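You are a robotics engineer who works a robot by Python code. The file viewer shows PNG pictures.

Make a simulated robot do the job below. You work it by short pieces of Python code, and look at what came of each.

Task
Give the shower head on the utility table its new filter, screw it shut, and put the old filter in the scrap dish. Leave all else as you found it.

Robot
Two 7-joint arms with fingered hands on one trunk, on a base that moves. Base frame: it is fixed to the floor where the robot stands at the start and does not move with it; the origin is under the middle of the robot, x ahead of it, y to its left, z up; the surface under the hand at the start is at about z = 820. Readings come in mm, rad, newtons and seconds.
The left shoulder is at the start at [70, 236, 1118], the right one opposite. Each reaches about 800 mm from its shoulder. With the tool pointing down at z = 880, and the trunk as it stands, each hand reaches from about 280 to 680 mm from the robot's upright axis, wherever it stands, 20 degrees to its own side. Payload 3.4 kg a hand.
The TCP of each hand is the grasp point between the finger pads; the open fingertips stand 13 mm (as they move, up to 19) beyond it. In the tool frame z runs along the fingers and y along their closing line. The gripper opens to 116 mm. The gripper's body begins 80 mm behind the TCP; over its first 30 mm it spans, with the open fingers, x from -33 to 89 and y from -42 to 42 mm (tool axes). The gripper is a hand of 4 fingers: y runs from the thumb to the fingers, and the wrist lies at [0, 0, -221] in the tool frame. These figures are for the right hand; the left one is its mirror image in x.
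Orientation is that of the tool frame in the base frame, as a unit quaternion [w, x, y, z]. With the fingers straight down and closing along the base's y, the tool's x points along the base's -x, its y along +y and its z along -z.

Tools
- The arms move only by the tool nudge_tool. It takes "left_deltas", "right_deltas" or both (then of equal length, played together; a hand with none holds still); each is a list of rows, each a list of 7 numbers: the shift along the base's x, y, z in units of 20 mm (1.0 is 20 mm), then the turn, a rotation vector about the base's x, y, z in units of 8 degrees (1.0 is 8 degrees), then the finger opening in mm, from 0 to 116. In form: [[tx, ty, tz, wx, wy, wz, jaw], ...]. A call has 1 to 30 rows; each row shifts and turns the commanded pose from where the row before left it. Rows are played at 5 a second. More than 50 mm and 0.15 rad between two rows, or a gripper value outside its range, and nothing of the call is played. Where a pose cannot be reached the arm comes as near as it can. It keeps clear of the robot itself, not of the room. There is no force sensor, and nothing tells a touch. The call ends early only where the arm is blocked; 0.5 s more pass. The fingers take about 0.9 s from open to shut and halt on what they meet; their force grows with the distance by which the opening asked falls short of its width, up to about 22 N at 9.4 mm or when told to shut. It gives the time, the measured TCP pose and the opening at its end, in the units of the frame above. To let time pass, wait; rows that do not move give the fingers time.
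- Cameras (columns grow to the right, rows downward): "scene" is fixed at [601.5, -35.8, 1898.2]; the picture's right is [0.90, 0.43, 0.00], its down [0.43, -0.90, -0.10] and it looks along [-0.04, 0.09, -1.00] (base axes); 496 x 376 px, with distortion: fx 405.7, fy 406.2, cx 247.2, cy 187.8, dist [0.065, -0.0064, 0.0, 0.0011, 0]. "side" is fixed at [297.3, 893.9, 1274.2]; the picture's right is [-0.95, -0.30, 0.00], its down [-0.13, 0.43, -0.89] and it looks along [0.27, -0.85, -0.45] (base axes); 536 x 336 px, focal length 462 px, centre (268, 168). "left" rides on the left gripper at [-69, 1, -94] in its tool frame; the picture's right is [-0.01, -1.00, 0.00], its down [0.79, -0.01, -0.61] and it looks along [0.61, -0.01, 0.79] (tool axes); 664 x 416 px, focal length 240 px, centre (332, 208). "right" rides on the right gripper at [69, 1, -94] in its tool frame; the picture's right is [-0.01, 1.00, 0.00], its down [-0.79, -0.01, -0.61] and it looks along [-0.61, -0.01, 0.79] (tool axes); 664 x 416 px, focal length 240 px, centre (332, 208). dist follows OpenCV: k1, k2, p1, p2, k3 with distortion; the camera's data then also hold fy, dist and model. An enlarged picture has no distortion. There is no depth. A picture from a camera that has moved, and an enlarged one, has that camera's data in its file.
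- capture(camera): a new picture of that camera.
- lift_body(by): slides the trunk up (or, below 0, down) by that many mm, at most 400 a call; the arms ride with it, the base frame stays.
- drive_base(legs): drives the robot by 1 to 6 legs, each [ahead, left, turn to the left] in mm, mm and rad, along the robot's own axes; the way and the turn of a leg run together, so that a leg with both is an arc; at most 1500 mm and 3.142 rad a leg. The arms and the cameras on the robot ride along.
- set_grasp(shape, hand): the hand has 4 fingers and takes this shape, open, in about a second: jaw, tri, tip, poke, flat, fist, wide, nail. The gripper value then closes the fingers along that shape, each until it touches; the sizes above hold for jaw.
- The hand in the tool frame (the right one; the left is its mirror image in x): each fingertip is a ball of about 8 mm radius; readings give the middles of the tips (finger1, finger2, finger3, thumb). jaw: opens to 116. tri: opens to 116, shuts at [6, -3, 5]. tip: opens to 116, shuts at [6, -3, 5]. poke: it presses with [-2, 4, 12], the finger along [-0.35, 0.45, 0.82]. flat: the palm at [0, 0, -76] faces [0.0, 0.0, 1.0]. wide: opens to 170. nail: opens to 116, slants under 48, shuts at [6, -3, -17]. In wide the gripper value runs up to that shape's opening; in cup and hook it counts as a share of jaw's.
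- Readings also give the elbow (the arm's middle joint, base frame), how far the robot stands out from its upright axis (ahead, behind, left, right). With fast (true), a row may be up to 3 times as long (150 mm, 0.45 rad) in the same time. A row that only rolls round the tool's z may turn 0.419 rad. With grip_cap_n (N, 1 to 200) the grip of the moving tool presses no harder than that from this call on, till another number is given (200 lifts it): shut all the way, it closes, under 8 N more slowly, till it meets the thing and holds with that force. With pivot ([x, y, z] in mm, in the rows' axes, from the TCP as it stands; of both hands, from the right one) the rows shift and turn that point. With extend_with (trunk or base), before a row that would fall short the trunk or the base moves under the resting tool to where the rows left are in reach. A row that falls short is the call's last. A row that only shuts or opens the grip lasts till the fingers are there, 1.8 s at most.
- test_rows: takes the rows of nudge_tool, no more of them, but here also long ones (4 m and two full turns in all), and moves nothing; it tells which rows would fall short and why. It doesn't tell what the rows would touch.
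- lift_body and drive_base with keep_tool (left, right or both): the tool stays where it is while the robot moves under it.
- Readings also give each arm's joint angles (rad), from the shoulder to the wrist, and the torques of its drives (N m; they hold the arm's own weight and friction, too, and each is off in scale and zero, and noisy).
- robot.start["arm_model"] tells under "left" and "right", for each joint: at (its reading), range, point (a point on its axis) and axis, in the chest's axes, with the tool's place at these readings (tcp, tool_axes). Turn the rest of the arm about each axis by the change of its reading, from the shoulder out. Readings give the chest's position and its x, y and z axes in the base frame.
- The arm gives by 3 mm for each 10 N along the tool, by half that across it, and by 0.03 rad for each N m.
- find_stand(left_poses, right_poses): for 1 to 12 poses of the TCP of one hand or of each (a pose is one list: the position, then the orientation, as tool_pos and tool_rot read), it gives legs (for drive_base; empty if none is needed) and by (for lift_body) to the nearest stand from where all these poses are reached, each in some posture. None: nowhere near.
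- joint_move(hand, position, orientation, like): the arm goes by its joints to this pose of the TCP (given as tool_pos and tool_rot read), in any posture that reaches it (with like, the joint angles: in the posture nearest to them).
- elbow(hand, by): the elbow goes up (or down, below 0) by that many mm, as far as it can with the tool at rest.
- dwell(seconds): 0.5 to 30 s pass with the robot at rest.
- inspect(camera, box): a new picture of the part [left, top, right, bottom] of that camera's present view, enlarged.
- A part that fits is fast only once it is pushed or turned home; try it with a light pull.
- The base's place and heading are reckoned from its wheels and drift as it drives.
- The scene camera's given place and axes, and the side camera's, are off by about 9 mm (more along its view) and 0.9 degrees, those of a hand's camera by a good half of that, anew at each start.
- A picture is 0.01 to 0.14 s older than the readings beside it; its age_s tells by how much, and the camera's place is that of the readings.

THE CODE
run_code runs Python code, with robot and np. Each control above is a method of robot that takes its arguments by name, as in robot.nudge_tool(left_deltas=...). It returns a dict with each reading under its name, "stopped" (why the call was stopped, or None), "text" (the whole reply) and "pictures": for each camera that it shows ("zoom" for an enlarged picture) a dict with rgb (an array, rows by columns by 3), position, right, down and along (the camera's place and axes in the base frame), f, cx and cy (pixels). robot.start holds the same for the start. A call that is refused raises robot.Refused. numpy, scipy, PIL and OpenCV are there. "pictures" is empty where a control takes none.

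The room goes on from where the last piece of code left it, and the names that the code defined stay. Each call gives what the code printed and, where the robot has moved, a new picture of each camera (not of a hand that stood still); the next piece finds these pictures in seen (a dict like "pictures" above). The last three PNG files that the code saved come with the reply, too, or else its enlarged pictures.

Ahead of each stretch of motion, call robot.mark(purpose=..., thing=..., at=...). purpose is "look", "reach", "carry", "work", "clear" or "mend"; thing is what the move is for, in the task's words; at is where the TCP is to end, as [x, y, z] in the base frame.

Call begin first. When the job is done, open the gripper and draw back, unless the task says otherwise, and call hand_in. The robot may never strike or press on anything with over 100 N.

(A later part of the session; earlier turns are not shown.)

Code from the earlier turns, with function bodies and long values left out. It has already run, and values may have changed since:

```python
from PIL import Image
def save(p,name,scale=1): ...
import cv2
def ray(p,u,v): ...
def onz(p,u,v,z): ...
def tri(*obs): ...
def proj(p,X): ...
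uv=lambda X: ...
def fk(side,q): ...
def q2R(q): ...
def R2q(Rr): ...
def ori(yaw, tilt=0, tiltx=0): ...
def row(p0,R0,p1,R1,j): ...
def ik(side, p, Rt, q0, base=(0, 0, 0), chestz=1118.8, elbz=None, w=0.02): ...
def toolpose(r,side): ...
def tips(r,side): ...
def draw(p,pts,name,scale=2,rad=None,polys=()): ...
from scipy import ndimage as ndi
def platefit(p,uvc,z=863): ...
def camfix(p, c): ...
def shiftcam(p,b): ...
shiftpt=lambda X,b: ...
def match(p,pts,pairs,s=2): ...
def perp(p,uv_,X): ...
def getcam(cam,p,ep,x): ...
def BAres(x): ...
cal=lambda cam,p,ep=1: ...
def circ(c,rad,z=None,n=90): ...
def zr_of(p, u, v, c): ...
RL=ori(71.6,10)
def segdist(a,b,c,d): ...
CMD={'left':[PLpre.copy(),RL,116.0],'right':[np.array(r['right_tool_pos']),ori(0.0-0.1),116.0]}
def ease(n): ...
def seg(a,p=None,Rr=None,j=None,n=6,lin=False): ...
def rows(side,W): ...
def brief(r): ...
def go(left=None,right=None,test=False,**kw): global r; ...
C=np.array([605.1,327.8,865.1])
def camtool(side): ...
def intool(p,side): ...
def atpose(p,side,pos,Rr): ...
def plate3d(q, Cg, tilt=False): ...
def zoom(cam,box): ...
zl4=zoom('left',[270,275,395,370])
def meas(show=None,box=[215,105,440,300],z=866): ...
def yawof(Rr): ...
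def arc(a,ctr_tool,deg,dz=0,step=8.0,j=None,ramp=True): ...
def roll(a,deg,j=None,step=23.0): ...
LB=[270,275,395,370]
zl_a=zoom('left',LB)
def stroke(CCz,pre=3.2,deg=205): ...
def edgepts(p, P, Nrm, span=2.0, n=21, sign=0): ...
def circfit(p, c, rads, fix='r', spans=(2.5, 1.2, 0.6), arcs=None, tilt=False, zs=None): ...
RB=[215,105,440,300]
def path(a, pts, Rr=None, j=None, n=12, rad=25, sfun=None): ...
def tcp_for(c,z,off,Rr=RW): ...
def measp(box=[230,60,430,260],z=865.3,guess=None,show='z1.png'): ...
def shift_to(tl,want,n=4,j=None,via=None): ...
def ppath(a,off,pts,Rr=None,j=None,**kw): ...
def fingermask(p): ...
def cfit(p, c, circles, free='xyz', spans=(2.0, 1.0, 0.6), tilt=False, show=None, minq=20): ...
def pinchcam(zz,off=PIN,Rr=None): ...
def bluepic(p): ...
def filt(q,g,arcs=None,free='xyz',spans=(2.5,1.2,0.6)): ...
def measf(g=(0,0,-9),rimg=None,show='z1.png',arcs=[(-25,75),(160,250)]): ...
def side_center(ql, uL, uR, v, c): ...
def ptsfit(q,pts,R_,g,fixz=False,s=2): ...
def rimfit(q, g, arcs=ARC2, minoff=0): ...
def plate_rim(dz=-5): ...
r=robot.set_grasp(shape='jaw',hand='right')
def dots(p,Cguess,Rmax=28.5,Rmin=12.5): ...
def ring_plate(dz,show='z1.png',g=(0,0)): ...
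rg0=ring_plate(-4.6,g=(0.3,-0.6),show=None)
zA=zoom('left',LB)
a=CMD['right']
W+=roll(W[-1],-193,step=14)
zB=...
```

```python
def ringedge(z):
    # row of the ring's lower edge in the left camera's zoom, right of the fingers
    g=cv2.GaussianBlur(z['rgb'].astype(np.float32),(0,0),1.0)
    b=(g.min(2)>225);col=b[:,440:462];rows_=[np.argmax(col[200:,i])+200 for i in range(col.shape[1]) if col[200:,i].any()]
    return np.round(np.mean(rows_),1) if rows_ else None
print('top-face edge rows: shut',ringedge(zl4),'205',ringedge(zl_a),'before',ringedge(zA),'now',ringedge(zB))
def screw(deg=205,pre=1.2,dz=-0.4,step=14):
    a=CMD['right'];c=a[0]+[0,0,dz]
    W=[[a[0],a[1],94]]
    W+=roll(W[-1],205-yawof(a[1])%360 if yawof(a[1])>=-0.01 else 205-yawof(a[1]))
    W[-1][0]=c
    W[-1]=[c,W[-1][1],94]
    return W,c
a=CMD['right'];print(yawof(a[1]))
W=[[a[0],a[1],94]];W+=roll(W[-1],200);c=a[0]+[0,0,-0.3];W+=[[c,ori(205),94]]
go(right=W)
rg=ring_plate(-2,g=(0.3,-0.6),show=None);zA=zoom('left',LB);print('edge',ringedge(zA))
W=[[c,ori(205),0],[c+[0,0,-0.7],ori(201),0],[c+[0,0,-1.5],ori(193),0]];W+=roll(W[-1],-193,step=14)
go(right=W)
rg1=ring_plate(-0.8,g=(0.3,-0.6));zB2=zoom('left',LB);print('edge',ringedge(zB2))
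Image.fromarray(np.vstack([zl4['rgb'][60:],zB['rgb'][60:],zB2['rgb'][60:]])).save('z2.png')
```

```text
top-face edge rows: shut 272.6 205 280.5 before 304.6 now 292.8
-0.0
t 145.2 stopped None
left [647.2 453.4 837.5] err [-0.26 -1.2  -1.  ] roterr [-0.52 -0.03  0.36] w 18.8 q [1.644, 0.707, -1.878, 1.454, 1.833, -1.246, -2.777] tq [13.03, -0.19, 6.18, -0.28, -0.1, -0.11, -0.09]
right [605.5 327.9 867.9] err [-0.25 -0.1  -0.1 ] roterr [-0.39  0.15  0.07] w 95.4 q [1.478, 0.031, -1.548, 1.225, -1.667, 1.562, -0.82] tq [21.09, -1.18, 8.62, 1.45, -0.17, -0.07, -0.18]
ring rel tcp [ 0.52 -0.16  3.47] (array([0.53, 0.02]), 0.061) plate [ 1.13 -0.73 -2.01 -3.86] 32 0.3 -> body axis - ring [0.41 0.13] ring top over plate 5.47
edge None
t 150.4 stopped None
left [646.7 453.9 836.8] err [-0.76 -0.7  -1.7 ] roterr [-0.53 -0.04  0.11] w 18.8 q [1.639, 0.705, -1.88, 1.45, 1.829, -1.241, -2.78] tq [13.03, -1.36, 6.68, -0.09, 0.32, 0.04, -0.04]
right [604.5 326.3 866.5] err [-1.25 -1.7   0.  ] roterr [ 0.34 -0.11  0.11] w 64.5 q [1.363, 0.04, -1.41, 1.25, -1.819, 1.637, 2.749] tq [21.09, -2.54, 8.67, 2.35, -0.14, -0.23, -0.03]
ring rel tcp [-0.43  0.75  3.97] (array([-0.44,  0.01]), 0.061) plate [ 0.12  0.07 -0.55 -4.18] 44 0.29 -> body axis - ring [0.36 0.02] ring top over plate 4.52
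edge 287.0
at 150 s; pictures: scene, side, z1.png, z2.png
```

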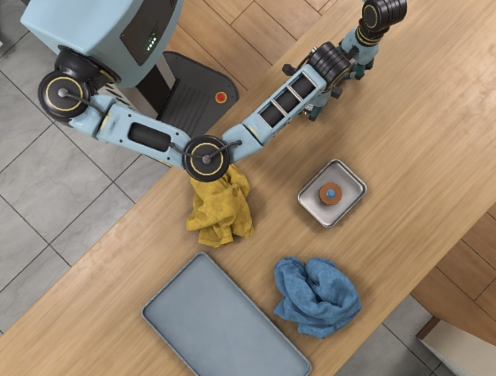

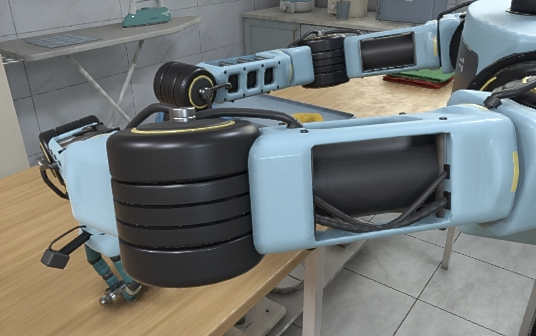

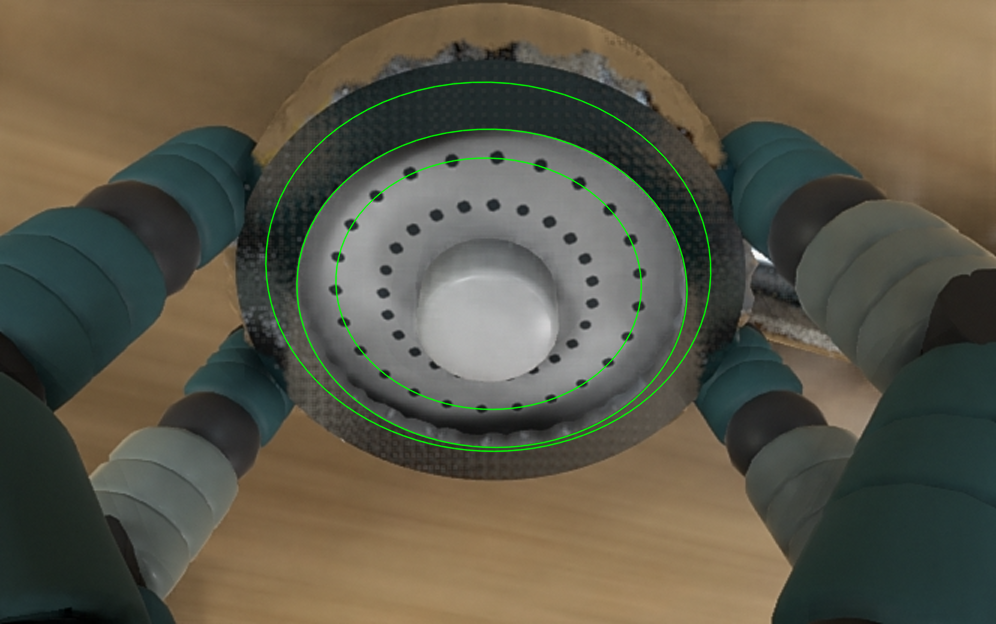

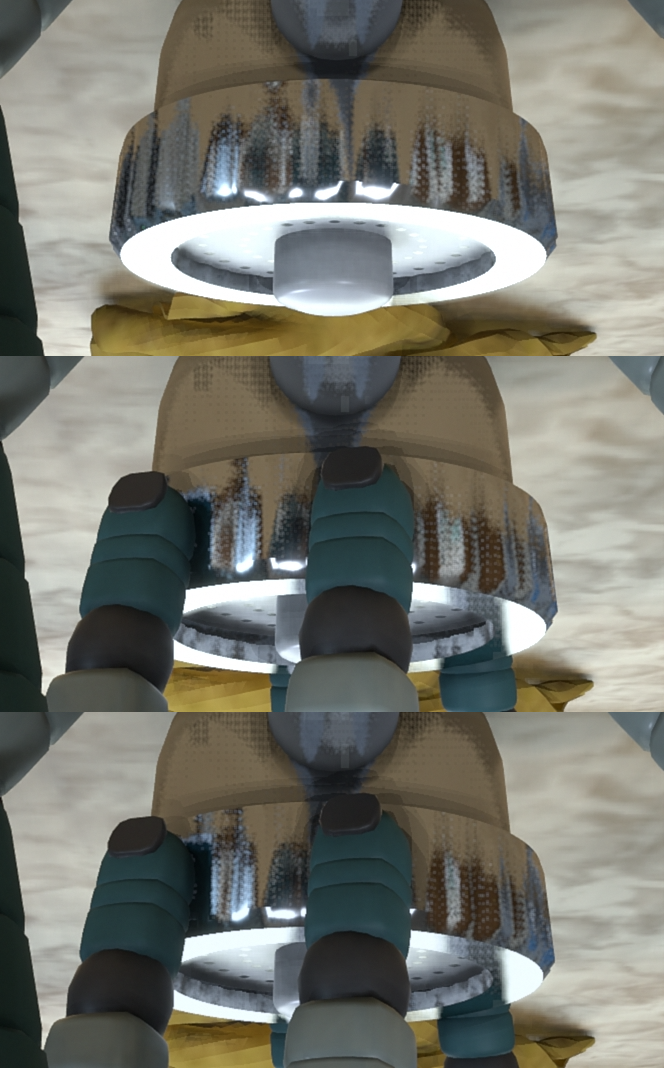

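```python
a=CMD['right']
W=[[a[0],a[1],94]];W+=roll(W[-1],200);c=a[0]+[0,0,0.0];W+=[[c,ori(205),94]]
go(right=W)
rg=ring_plate(-0.8,g=(0.3,-0.6),show=None);zA=zoom('left',LB)
W=[[c,ori(205),0],[c+[0,0,-0.6],ori(201),0],[c+[0,0,-1.3],ori(193),0]];W+=roll(W[-1],-133,step=14)
go(right=W)
zk0=zoom('right',RB)
rg1=ring_plate(0.3,g=(0.3,-0.6));zB3=zoom('left',LB)
Image.fromarray(np.vstack([zl4['rgb'][60:],zA['rgb'][60:],zB3['rgb'][60:]])).save('z2.png')
```

```text
t 154.1 stopped None
left [646.4 453.6 837. ] err [-1.06 -1.   -1.5 ] roterr [-0.6   0.05  0.1 ] w 18.4 q [1.639, 0.705, -1.88, 1.45, 1.831, -1.243, -2.782] tq [12.99, -0.32, 6.27, -0.58, -0.08, 0.03, 0.0]
right [604.4 327.6 866.3] err [-1.35 -0.4  -0.2 ] roterr [-0.2  -0.16 -0.04] w 93.8 q [1.475, 0.038, -1.557, 1.237, -1.67, 1.55, -0.812] tq [21.25, -0.61, 8.49, 1.97, -0.27, -0.18, -0.16]
ring rel tcp [0.71 0.35 3.13] (array([0.43, 0.31]), 0.047) plate [ 1.37 -0.22 -1.11 -3.97] 32 0.29 -> body axis - ring [0.46 0.14] ring top over plate 4.25
t 158.4 stopped None
left [646.5 453.6 836.9] err [-0.96 -1.   -1.6 ] roterr [-0.6   0.05  0.1 ] w 18.4 q [1.639, 0.705, -1.88, 1.452, 1.829, -1.241, -2.782] tq [13.08, 0.28, 6.18, -0.42, -0.12, 0.01, 0.01]
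right [604.5 327.3 865.3] err [-1.25 -0.7   0.1 ] roterr [-0.06  0.1   0.  ] w 63.9 q [1.398, 0.035, -1.457, 1.232, -1.772, 1.613, 1.705] tq [20.89, -2.24, 8.41, 2.72, -0.11, 0.05, -0.07]
ring rel tcp [-1.02 -0.09  3.77] (array([ 0.15, -0.75]), 0.057) plate [-0.51 -0.82  0.29 -3.88] 42 0.31 -> body axis - ring [ 0.31 -0.03] ring top over plate 3.48
at 158 s; pictures: scene, right, side, z1.png, z2.png
```

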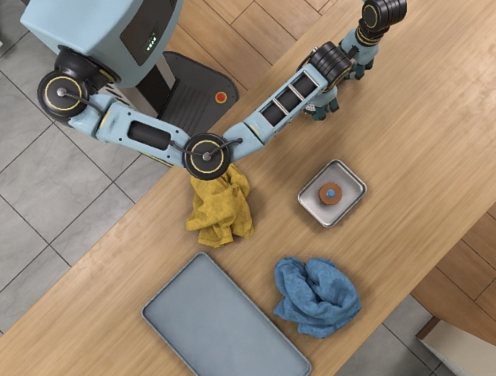

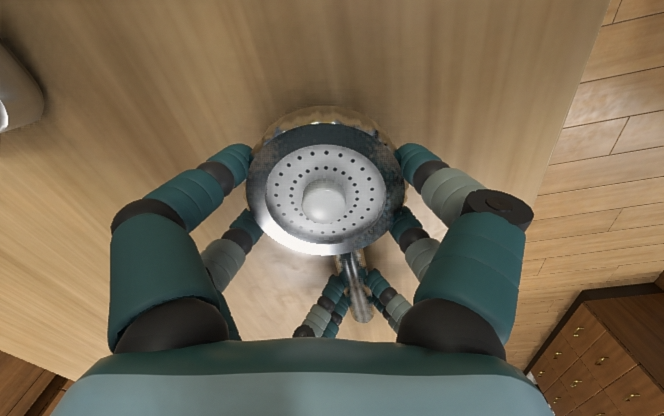

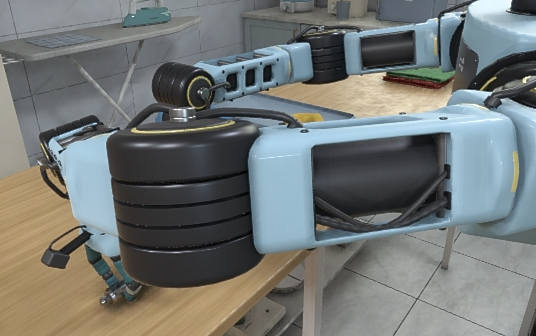

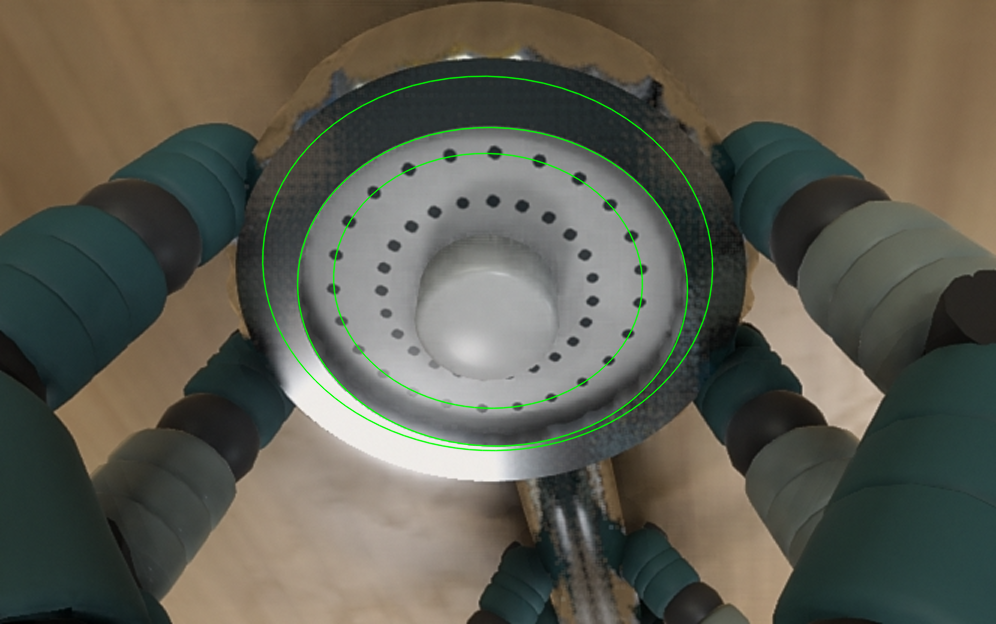

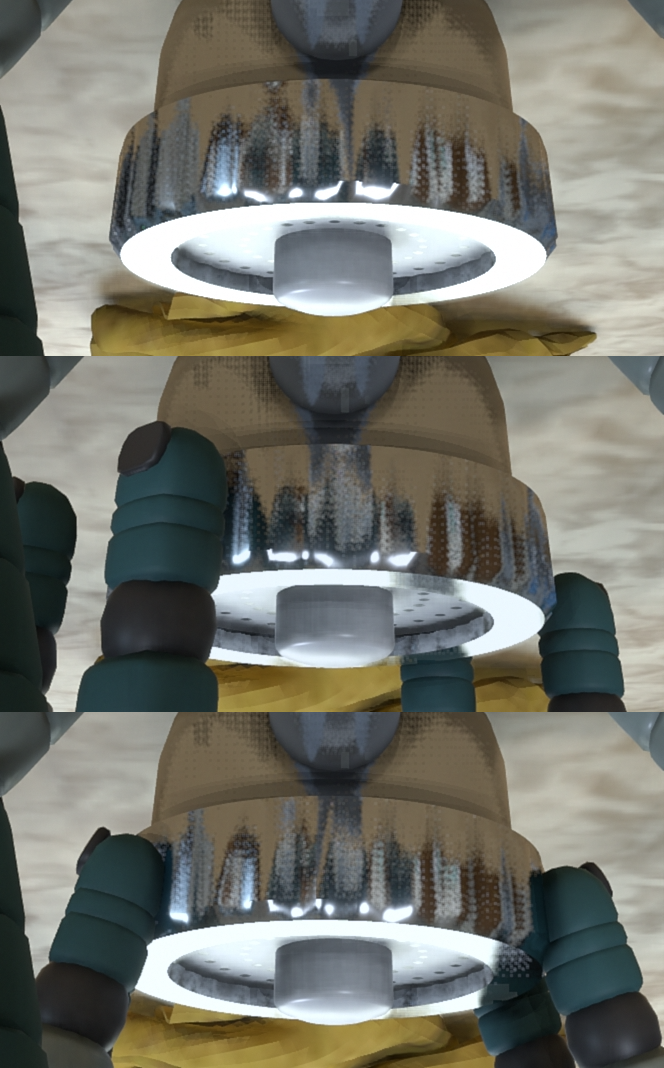

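```python
def knurl(z,c):
    # angular profile of the ring's scalloped outline in the tool frame, to see finger slip
    q=intool(z,'right');a=np.radians(np.arange(-50,50,0.25));out=[]
    g=z['rgb'].astype(np.float32).mean(2)
    for rad,dz in ((40.0,1.2),(41.0,3),(41.3,6),(41.3,10)):
        P=np.c_[c[0]+rad*np.cos(a),c[1]+rad*np.sin(a),np.full(len(a),c[2]+dz)];uvs=proj(q,P)
        out.append(ndi.map_coordinates(g,[uvs[:,1]-.5,uvs[:,0]-.5],order=1))
    return np.array(out)
a=CMD['right']
go(right=roll(a,-60,step=12));print(r['right_fingertips'])
zk1=zoom('right',RB)
rg1=ring_plate(0.6,g=(0.3,-0.6));zB4=zoom('left',LB)
Image.fromarray(np.vstack([zl4['rgb'][60:],zB3['rgb'][60:],zB4['rgb'][60:]])).save('z2.png')
```

```text
t 160.2 stopped None
left [646.6 453.9 836.9] err [-0.86 -0.7  -1.6 ] roterr [-0.59  0.06  0.26] w 18.4 q [1.639, 0.705, -1.88, 1.449, 1.831, -1.241, -2.78] tq [12.67, -1.33, 6.43, 0.02, 0.31, -0.09, -0.06]
right [606.  327.6 865.5] err [ 0.25 -0.4   0.3 ] roterr [ 0.57 -0.11 -0.  ] w 63.9 q [1.361, 0.04, -1.41, 1.243, -1.82, 1.632, 2.745] tq [20.5, -1.95, 7.8, 2.07, -0.34, -0.16, -0.09]
[[18.9, 41.1, 5.2], [-18.9, 40.8, 5.1], [-19.5, -40.0, 4.6], [19.3, -40.2, 4.2]]
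ring rel tcp [-0.61  0.84  3.96] (array([-0.62, -0.02]), 0.057) plate [-0.08  0.17  0.6  -3.42] 44 0.33 -> body axis - ring [0.33 0.04] ring top over plate 3.36
at 160 s; pictures: scene, right, side, z1.png, z2.png
```

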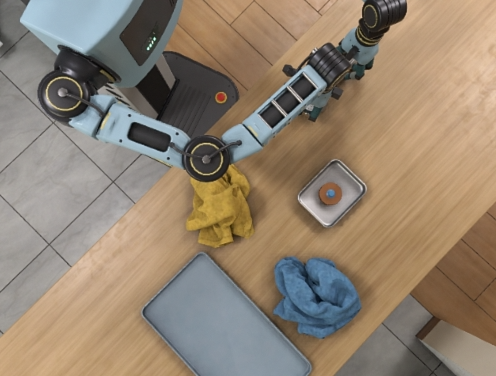

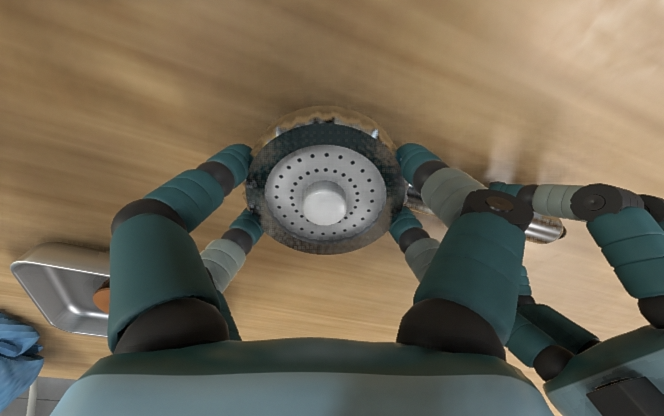

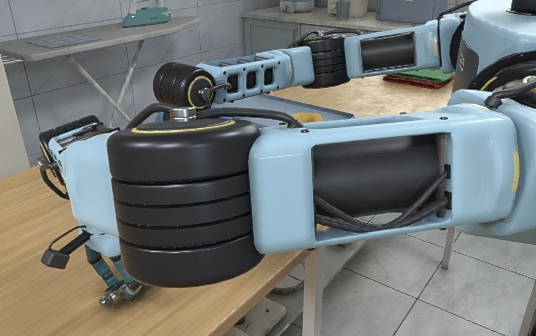

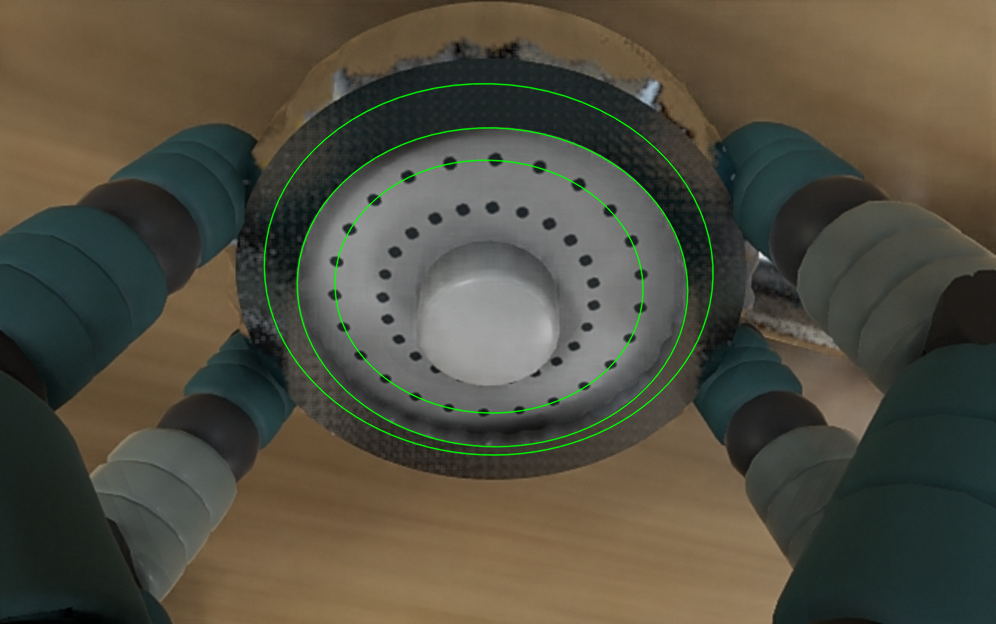

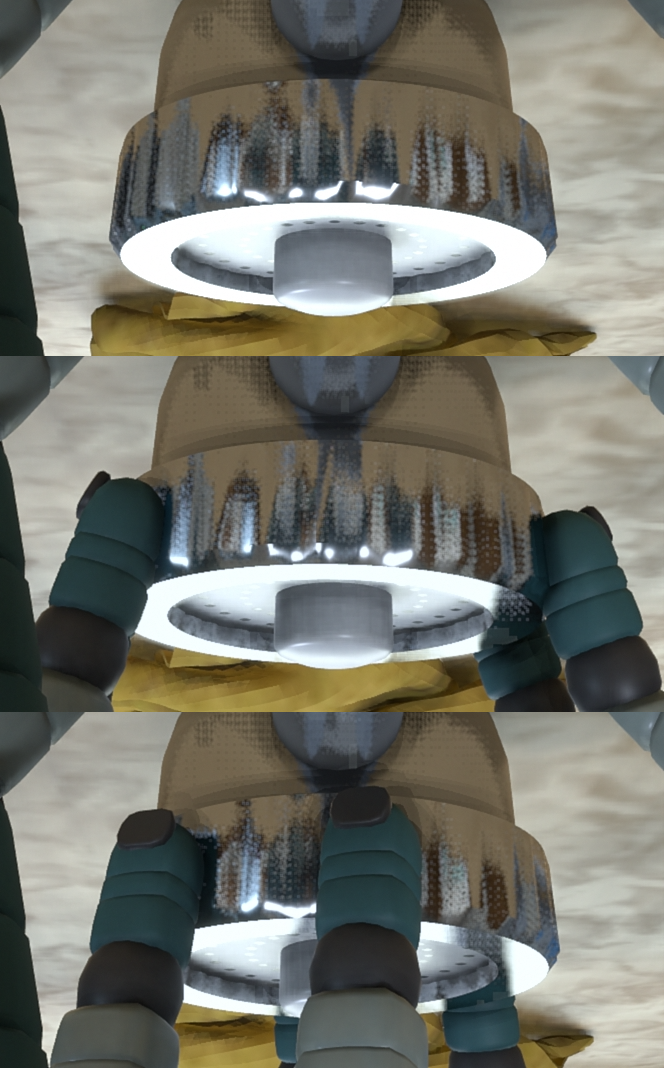

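```python
a=CMD['right']
W=[[a[0],a[1],94]];W+=roll(W[-1],200);c=a[0]+[-0.2,0.1,0.3];W+=[[c,ori(205),94]]
go(right=W)
rg=ring_plate(0.3,g=(0.3,-0.6),show=None)
W=[[c,ori(205),0],[c+[0,0,-0.4],ori(201),0],[c+[0,0,-0.8],ori(193),0]];W+=roll(W[-1],-68,step=12)
go(right=W)
ZK=[zoom('right',RB)]
def state():
    p,Rr=toolpose(r,'right');return round(yawof(CMD['right'][1])%360,1),round((yawof(Rr)-yawof(CMD['right'][1])+180)%360-180,2),r['right_joint torques'][6]
print(state())
for k in range(7):
    s_=state()
    if s_[1]>0.8 or s_[2]>0.25: break
    go(right=seg(CMD['right'],None,ori(yawof(CMD['right'][1])-14),n=2,lin=True));ZK.append(zoom('right',RB));print(state())
rg1=ring_plate(0.8,g=(0.3,-0.6));zB5=zoom('left',LB)
Image.fromarray(np.vstack([zl4['rgb'][60:],zB5['rgb'][60:]])).save('z2.png')
```

```text
t 164.0 stopped None
left [646.7 453.7 837. ] err [-0.76 -0.9  -1.5 ] roterr [-0.52 -0.03  0.36] w 18.9 q [1.639, 0.705, -1.88, 1.45, 1.831, -1.241, -2.779] tq [12.79, -0.56, 6.1, -0.06, 0.05, -0.11, -0.14]
right [605.5 328.5 865.2] err [-0.05  0.4  -0.3 ] roterr [-0.21  0.42  0.07] w 93.4 q [1.471, 0.037, -1.555, 1.229, -1.667, 1.55, -0.82] tq [19.95, -0.52, 8.76, 1.85, -0.13, -0.22, -0.14]
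ring rel tcp [1.46 0.18 3.51] (array([ 0.27, -0.15]), 0.059) plate [ 1.98 -0.44  0.11 -3.71] 33 0.28 -> body axis - ring [0.32 0.09] ring top over plate 3.4
t 167.4 stopped None
left [647.4 452.7 837.4] err [-0.06 -1.9  -1.1 ] roterr [-0.52 -0.03  0.36] w 18.9 q [1.644, 0.705, -1.876, 1.452, 1.833, -1.248, -2.777] tq [13.31, 0.77, 5.63, -0.45, -0.33, -0.36, -0.09]
right [604.9 328.3 864.7] err [-0.65  0.2   0.  ] roterr [0.11 0.2  0.23] w 64.1 q [1.445, 0.035, -1.513, 1.225, -1.705, 1.576, 0.569] tq [21.4, -0.1, 8.38, 1.49, -0.56, 0.12, -0.01]
(np.float64(125.0), np.float64(0.23), -0.01)
t 168.3 stopped None
left [647.3 452.6 837.5] err [-0.16 -2.   -1.  ] roterr [-0.59  0.05  0.2 ] w 18.9 q [1.644, 0.707, -1.876, 1.454, 1.833, -1.248, -2.777] tq [12.74, 0.76, 5.39, -1.05, -0.56, -0.35, -0.09]
right [604.8 328.  864.7] err [-0.75 -0.1   0.  ] roterr [ 0.22  0.12 -0.06] w 64.1 q [1.44, 0.04, -1.506, 1.234, -1.71, 1.578, 0.82] tq [20.25, -0.21, 8.02, 1.79, -0.22, 0.48, -0.03]
(np.float64(111.0), np.float64(-0.06), -0.03)
t 169.2 stopped None
left [647.2 452.5 837.4] err [-0.26 -2.1  -1.1 ] roterr [-0.59  0.05  0.2 ] w 18.9 q [1.644, 0.707, -1.876, 1.454, 1.833, -1.246, -2.779] tq [12.86, 0.77, 5.68, -1.26, -0.52, -0.26, -0.05]
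right [605.6 328.5 865.4] err [0.05 0.4  0.7 ] roterr [ 0.07  0.25 -0.11] w 64.1 q [1.436, 0.038, -1.501, 1.236, -1.721, 1.583, 1.068] tq [20.31, -1.34, 8.17, 1.7, -0.14, 0.28, 0.02]
(np.float64(97.0), np.float64(-0.11), 0.02)
t 170.1 stopped None
left [647.3 452.7 837.4] err [-0.16 -1.9  -1.1 ] roterr [-0.6   0.03 -0.06] w 19.0 q [1.644, 0.707, -1.876, 1.454, 1.833, -1.248, -2.78] tq [12.86, 0.41, 5.74, -1.12, -0.37, -0.23, 0.01]
right [604.8 328.8 863.9] err [-0.75  0.7  -0.8 ] roterr [ 0.16 -0.01  0.19] w 64.1 q [1.429, 0.04, -1.494, 1.239, -1.728, 1.587, 1.309] tq [20.16, -1.37, 8.2, 1.62, -0.16, 0.24, 0.13]
(np.float64(83.0), np.float64(0.19), 0.13)
t 171.0 stopped None
left [647.7 452.6 837.6] err [ 0.24 -2.   -0.9 ] roterr [-0.61  0.03 -0.15] w 19.2 q [1.644, 0.705, -1.876, 1.452, 1.833, -1.248, -2.784] tq [12.22, 0.14, 5.29, -0.86, -0.17, -0.63, 0.08]
right [604.6 328.7 863.9] err [-0.95  0.6  -0.8 ] roterr [0.44 0.17 0.64] w 64.0 q [1.424, 0.042, -1.485, 1.241, -1.733, 1.59, 1.543] tq [21.73, 0.09, 8.75, 0.23, -0.63, 0.05, 0.42]
(np.float64(69.0), np.float64(0.64), 0.42)
ring rel tcp [-1.37 -0.79  3.83] (array([ 0.17, -0.33]), 0.059) plate [-0.86 -1.49  1.24 -6.34] 45 0.24 -> body axis - ring [0.32 0.  ] ring top over plate 2.59
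at 171 s; pictures: scene, right, side, z1.png, z2.png
```

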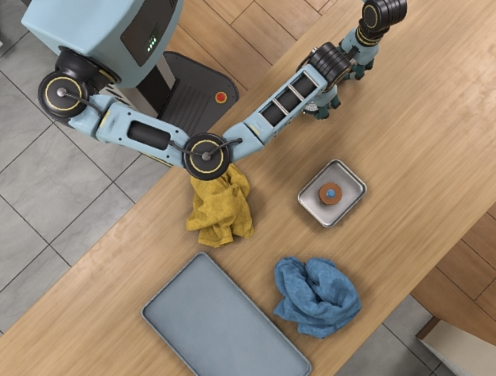

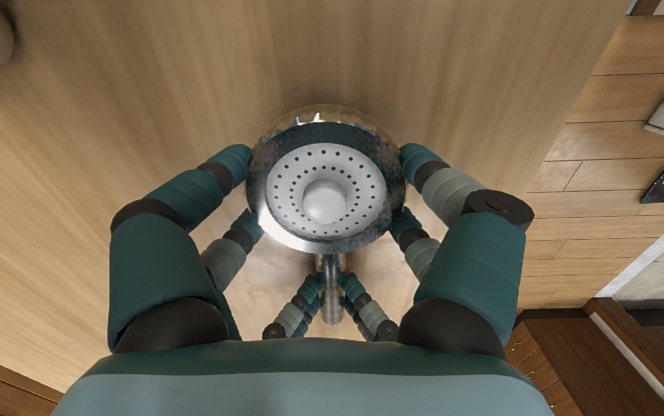

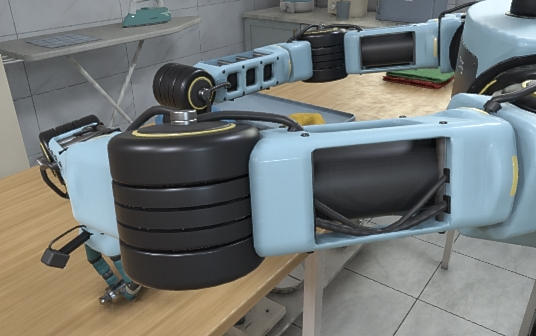

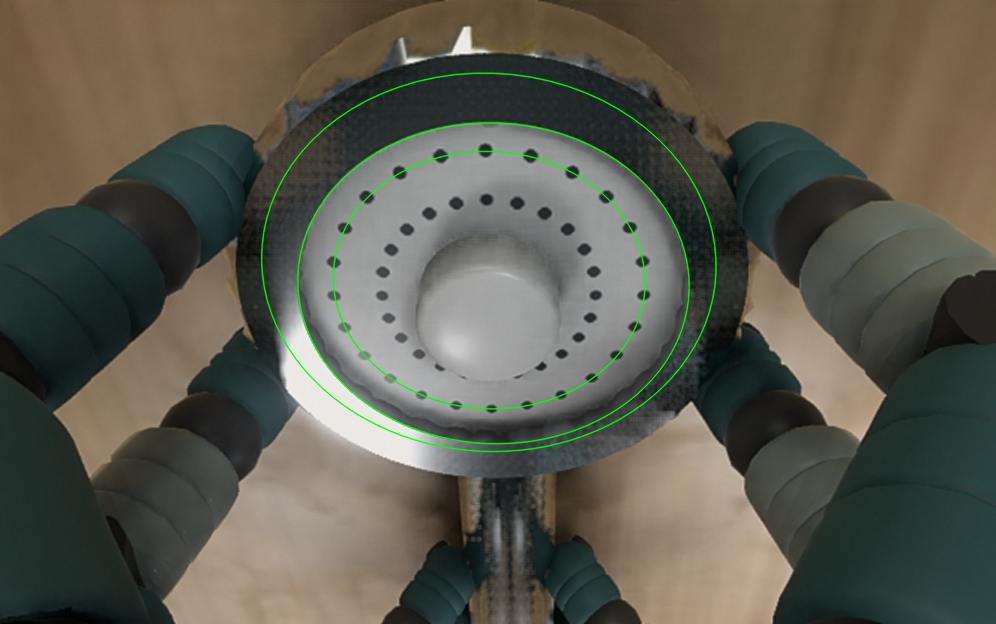

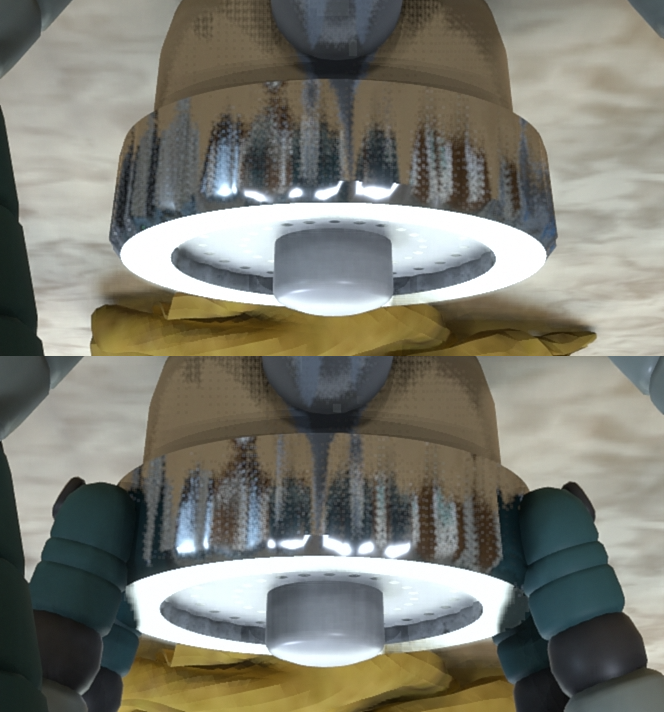

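```python
go(right=seg(CMD['right'],None,ori(yawof(CMD['right'][1])-7),n=2,lin=True));ZK.append(zoom('right',RB));print(state(),r['right_fingertips'],r['left_fingertips'])
rg1=ring_plate(1.2,g=(-0.8,-1.4),show=None);zB6=zoom('left',LB)
Image.fromarray(np.vstack([zl4['rgb'][60:],zB5['rgb'][60:],zB6['rgb'][60:]])).save('z2.png')
Image.fromarray(np.vstack([z['rgb'][190:340,140:520] for z in ZK[-4:]])).resize((1140,1800),Image.BICUBIC).save('z1.png')
```

```text
t 172.1 stopped None
left [647.1 453.7 838. ] err [-0.36 -0.9  -0.5 ] roterr [-0.63 -0.14 -0.2 ] w 19.1 q [1.644, 0.705, -1.876, 1.45, 1.834, -1.248, -2.787] tq [11.91, 0.1, 5.07, -0.47, 0.0, -0.78, 0.17]
right [602.6 327.7 863.9] err [-2.95 -0.4  -0.8 ] roterr [0.29 0.18 1.25] w 64.0 q [1.421, 0.04, -1.482, 1.241, -1.737, 1.593, 1.656] tq [22.26, 0.8, 8.61, 0.13, -0.78, 0.1, 0.81]
(np.float64(62.0), np.float64(1.24), 0.81) [[19.3, 42.6, 5.2], [-18.9, 40.7, 5.6], [-19.9, -38.6, 5.3], [19.9, -40.5, 4.1]] [[-19.2, 17.1, 4.3], [18.6, 18.5, 3.9], [19.2, -16.3, 4.4], [-17.7, -16.6, 4.2]]
ring rel tcp [-1.52 -0.53  3.7 ] (array([ 0.26, -0.42]), 0.064) plate [-1.08 -1.29  1.26  7.42] 43 0.33 -> body axis - ring [ 0.25 -0.06] ring top over plate 2.44
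at 172 s; pictures: scene, right, side, z2.png, z1.png
```

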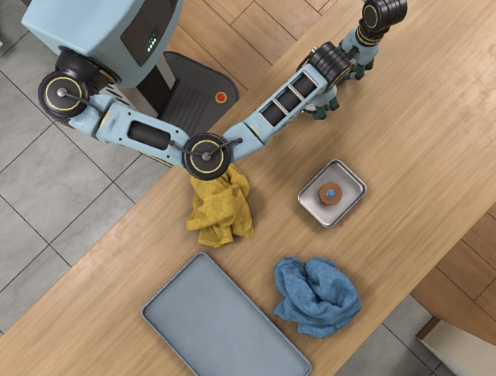

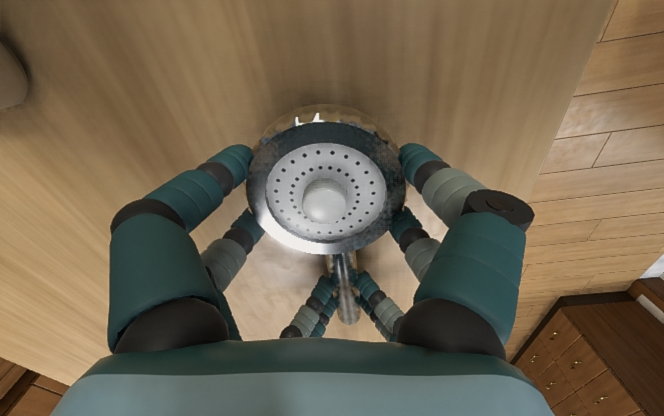

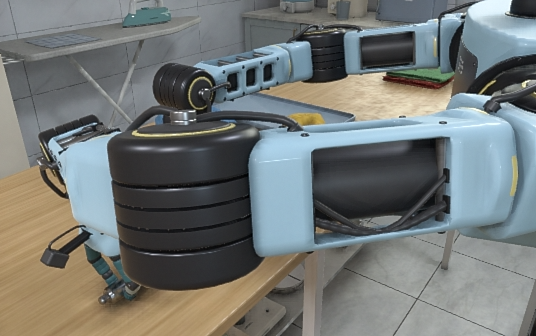

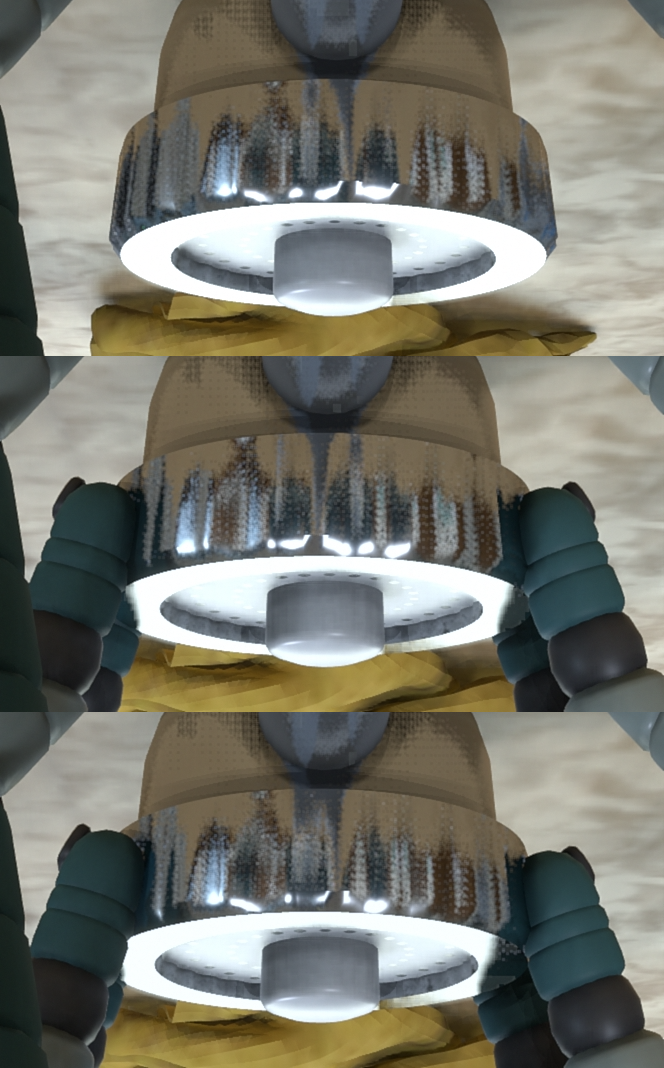

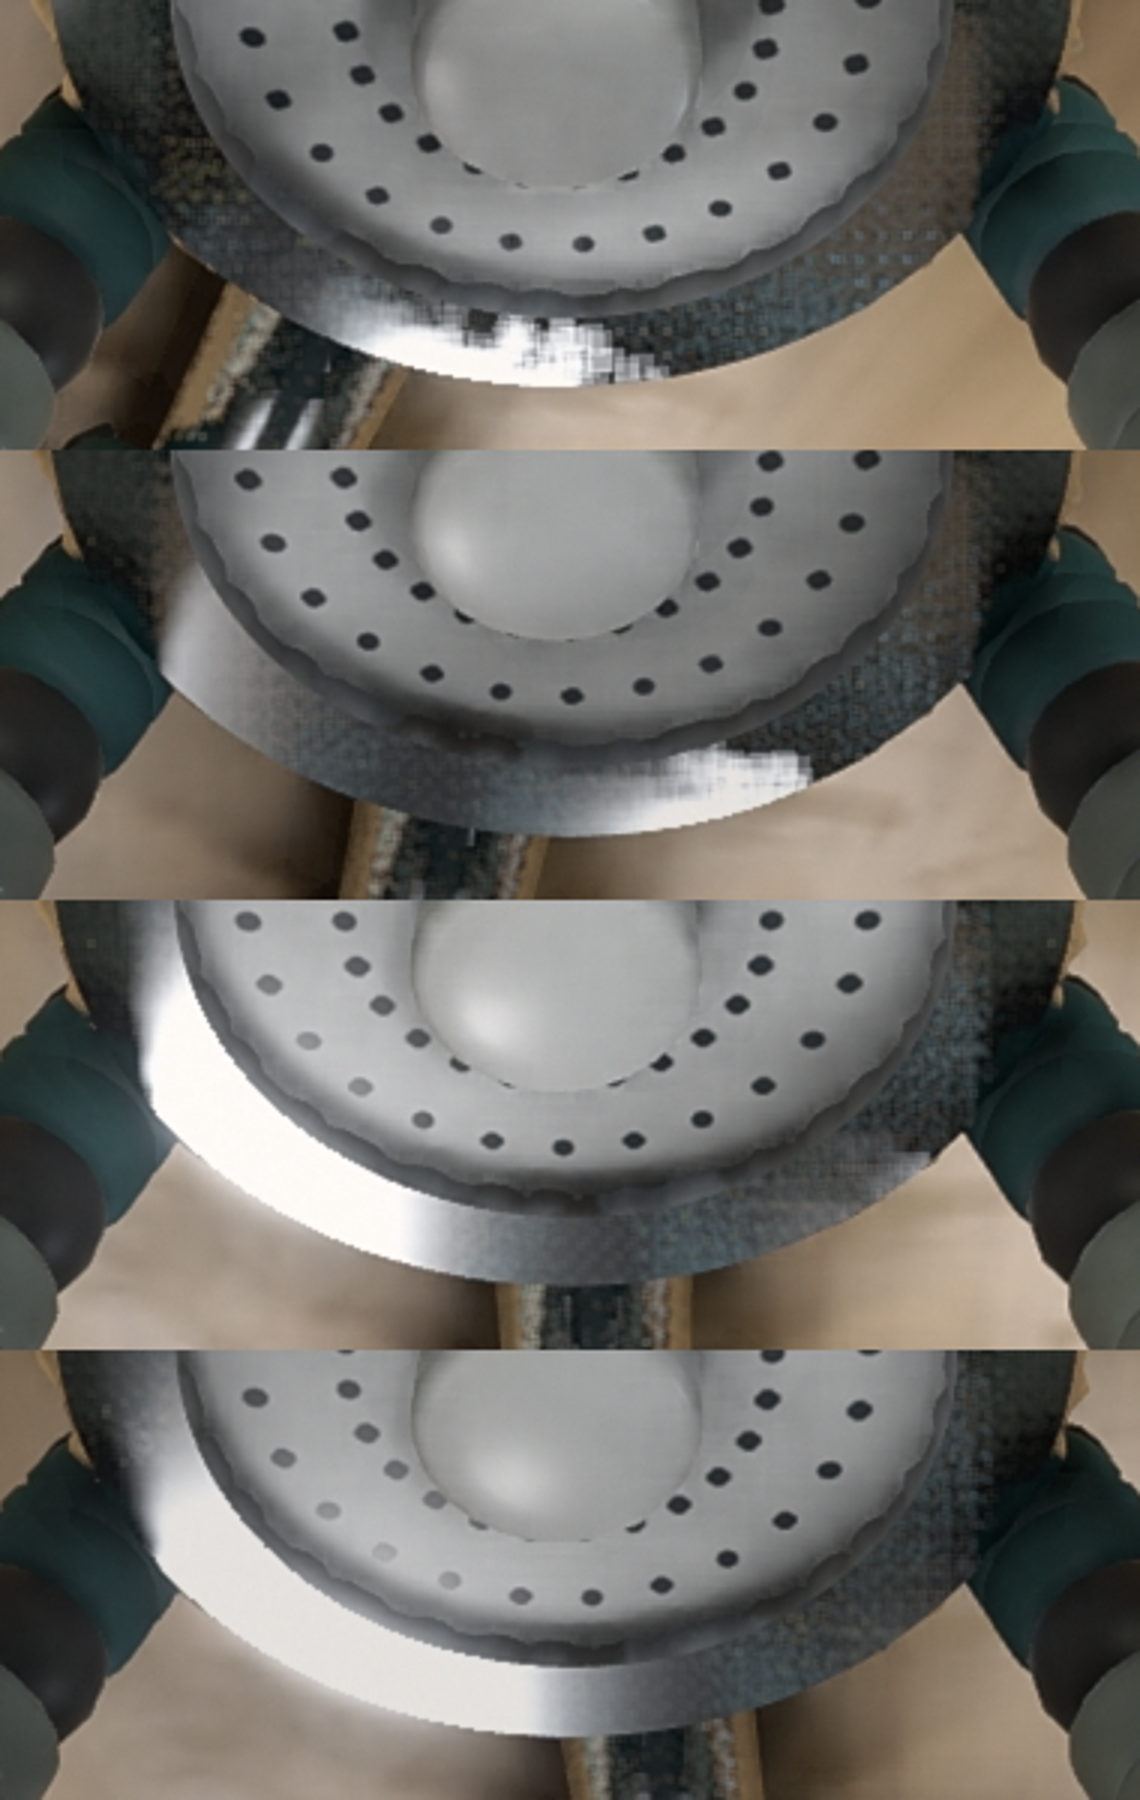

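```python
a=CMD['right'];b=CMD['left']
RE=np.array([545,225,975.]);LE=b[0]-RL.apply([0,0,115])
robot.mark(purpose='clear',thing='shower head',at=RE.tolist())
go(right=[[a[0],a[1],96]])
go(left=[[b[0],b[1],56]])
WR=path(CMD['right'],[a[0]+[0,0,55],RE],n=10,rad=30,j=110)
WL=seg(CMD['left'],LE,None,100,n=10)
go(WL,WR,test=True)
go(WL,WR)
zf=zoom('scene',[285,45,375,125]);save(zf,'z1.png',2)
save(zoom('scene',[290,150,380,235]),'z2.png',1.5)
zlf=zoom('left',[280,190,385,275]);save(zlf,'z3.png',1.5)
print(plate3d(cal('scene',zoom('scene',[290,80,340,122])),C))
```

```text
t 173.2 stopped None
left [647.1 453.4 838. ] err [-0.36 -1.2  -0.5 ] roterr [-0.6   0.05  0.1 ] w 19.1 q [1.644, 0.707, -1.876, 1.452, 1.834, -1.248, -2.784] tq [13.27, -0.26, 6.25, -0.66, -0.19, 0.08, 0.09]
right [603.9 328.5 866.3] err [-1.65  0.4   1.6 ] roterr [0.04 0.16 0.1 ] w 95.6 q [1.422, 0.038, -1.484, 1.239, -1.737, 1.597, 1.676] tq [20.88, -0.92, 8.32, 2.23, -0.19, -0.03, -0.1]
t 174.5 stopped None
left [647.5 453.3 837.8] err [ 0.04 -1.3  -0.7 ] roterr [-0.3  -0.16  0.11] w 56.9 q [1.648, 0.705, -1.88, 1.456, 1.827, -1.248, -2.773] tq [13.27, -0.4, 6.48, -0.51, 0.13, 0.04, -0.02]
right [603.9 328.4 866.4] err [-1.65  0.3   1.7 ] roterr [0.04 0.16 0.1 ] w 94.7 q [1.424, 0.038, -1.484, 1.239, -1.737, 1.599, 1.676] tq [20.43, -0.94, 8.51, 2.41, -0.23, -0.08, -0.08]
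every row is in reach
left fingertips at the last pose, as now bent (base frame): [[625.0, 502.0, 944.0], [613.0, 466.0, 951.0], [682.0, 444.0, 950.0], [694.0, 478.0, 945.0]]
right fingertips at the last pose, as now bent (base frame): [[486.0, 234.0, 971.0], [504.0, 268.0, 971.0], [603.0, 215.0, 971.0], [585.0, 181.0, 971.0]]
t 177.0 stopped None
left [654.2 473.6 952.8] err [0.44 0.05 1.05] roterr [-0.3  -0.16  0.11] w 99.5 q [1.819, 0.749, -1.791, 1.436, 1.92, -1.482, -2.803] tq [13.19, -1.31, 6.54, -1.06, 0.1, 0.03, 0.02]
right [547.4 225.9 975.8] err [2.4 0.9 0.8] roterr [0.04 0.16 0.1 ] w 108.0 q [1.599, 0.461, -1.384, 1.794, -1.503, 1.756, 1.826] tq [19.29, -0.71, 9.08, 0.53, -0.12, -0.02, -0.04]
(array([602.3 , 327.56, 865.62,  -5.72]), 48, 0.14)
at 177 s; pictures: scene, right, left, side, z1.png, z2.png, z3.png
```

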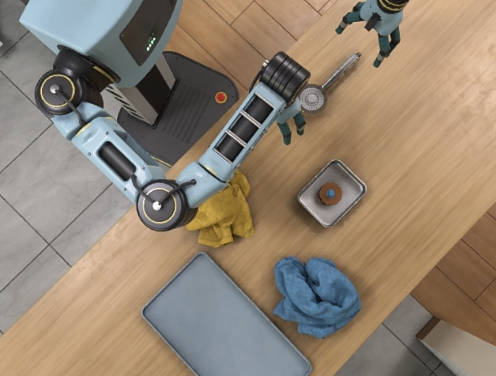

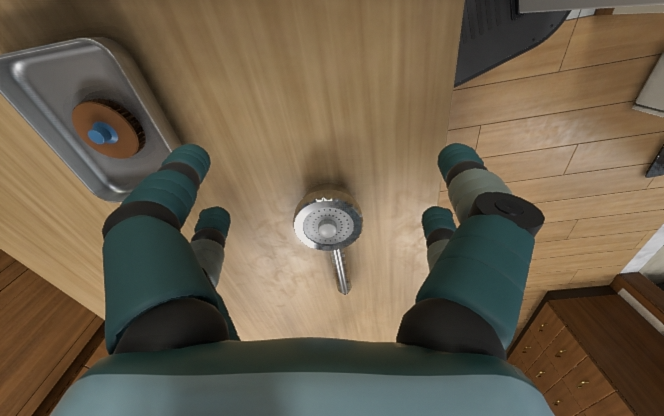

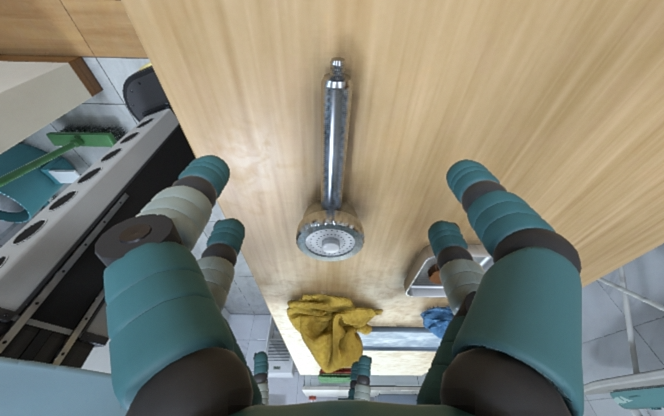

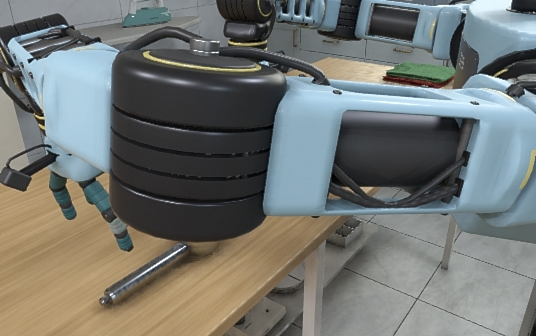

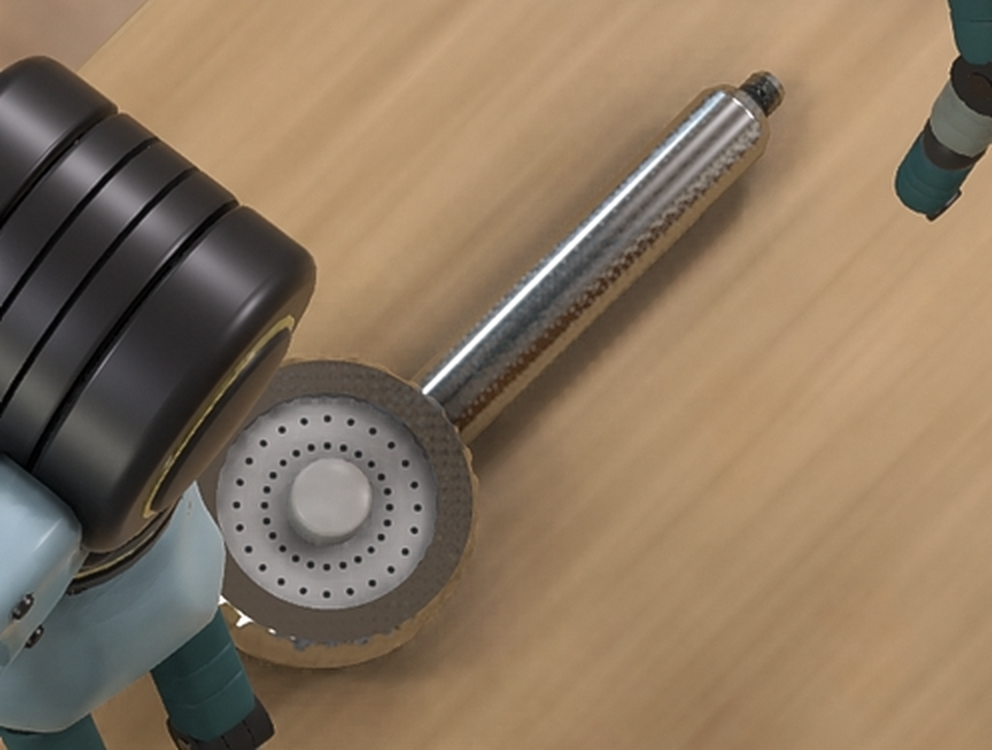

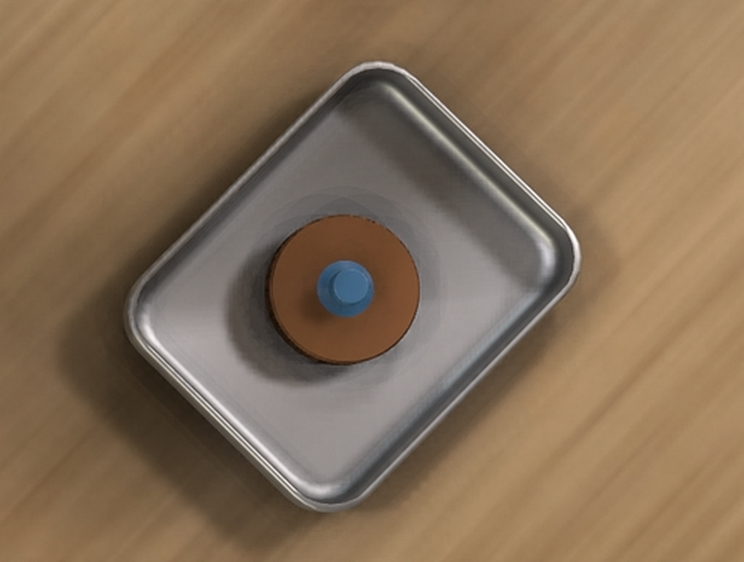

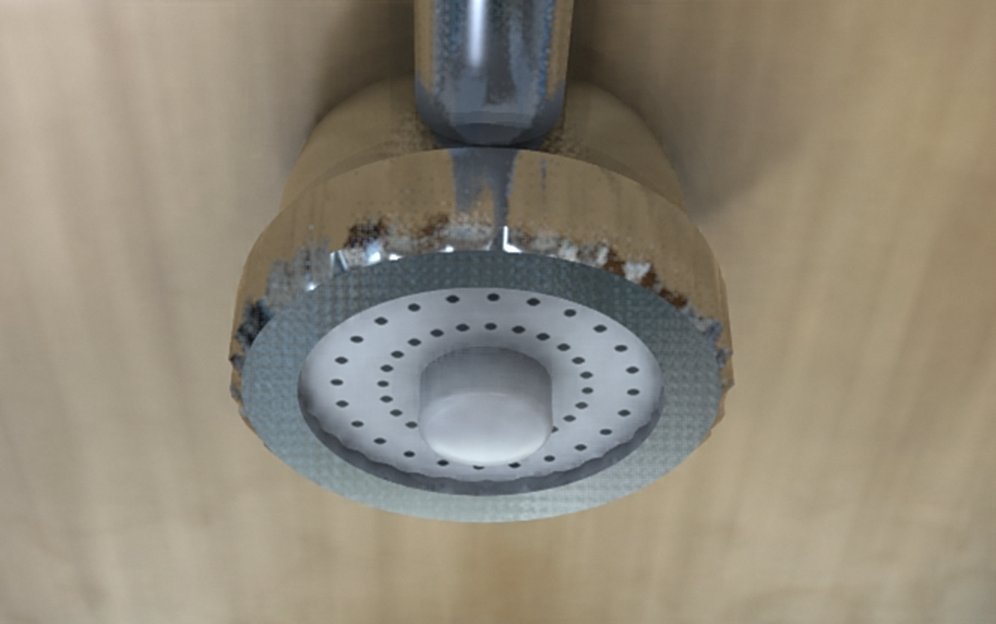

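Request:
hand_in()

```text
Handed in.
```

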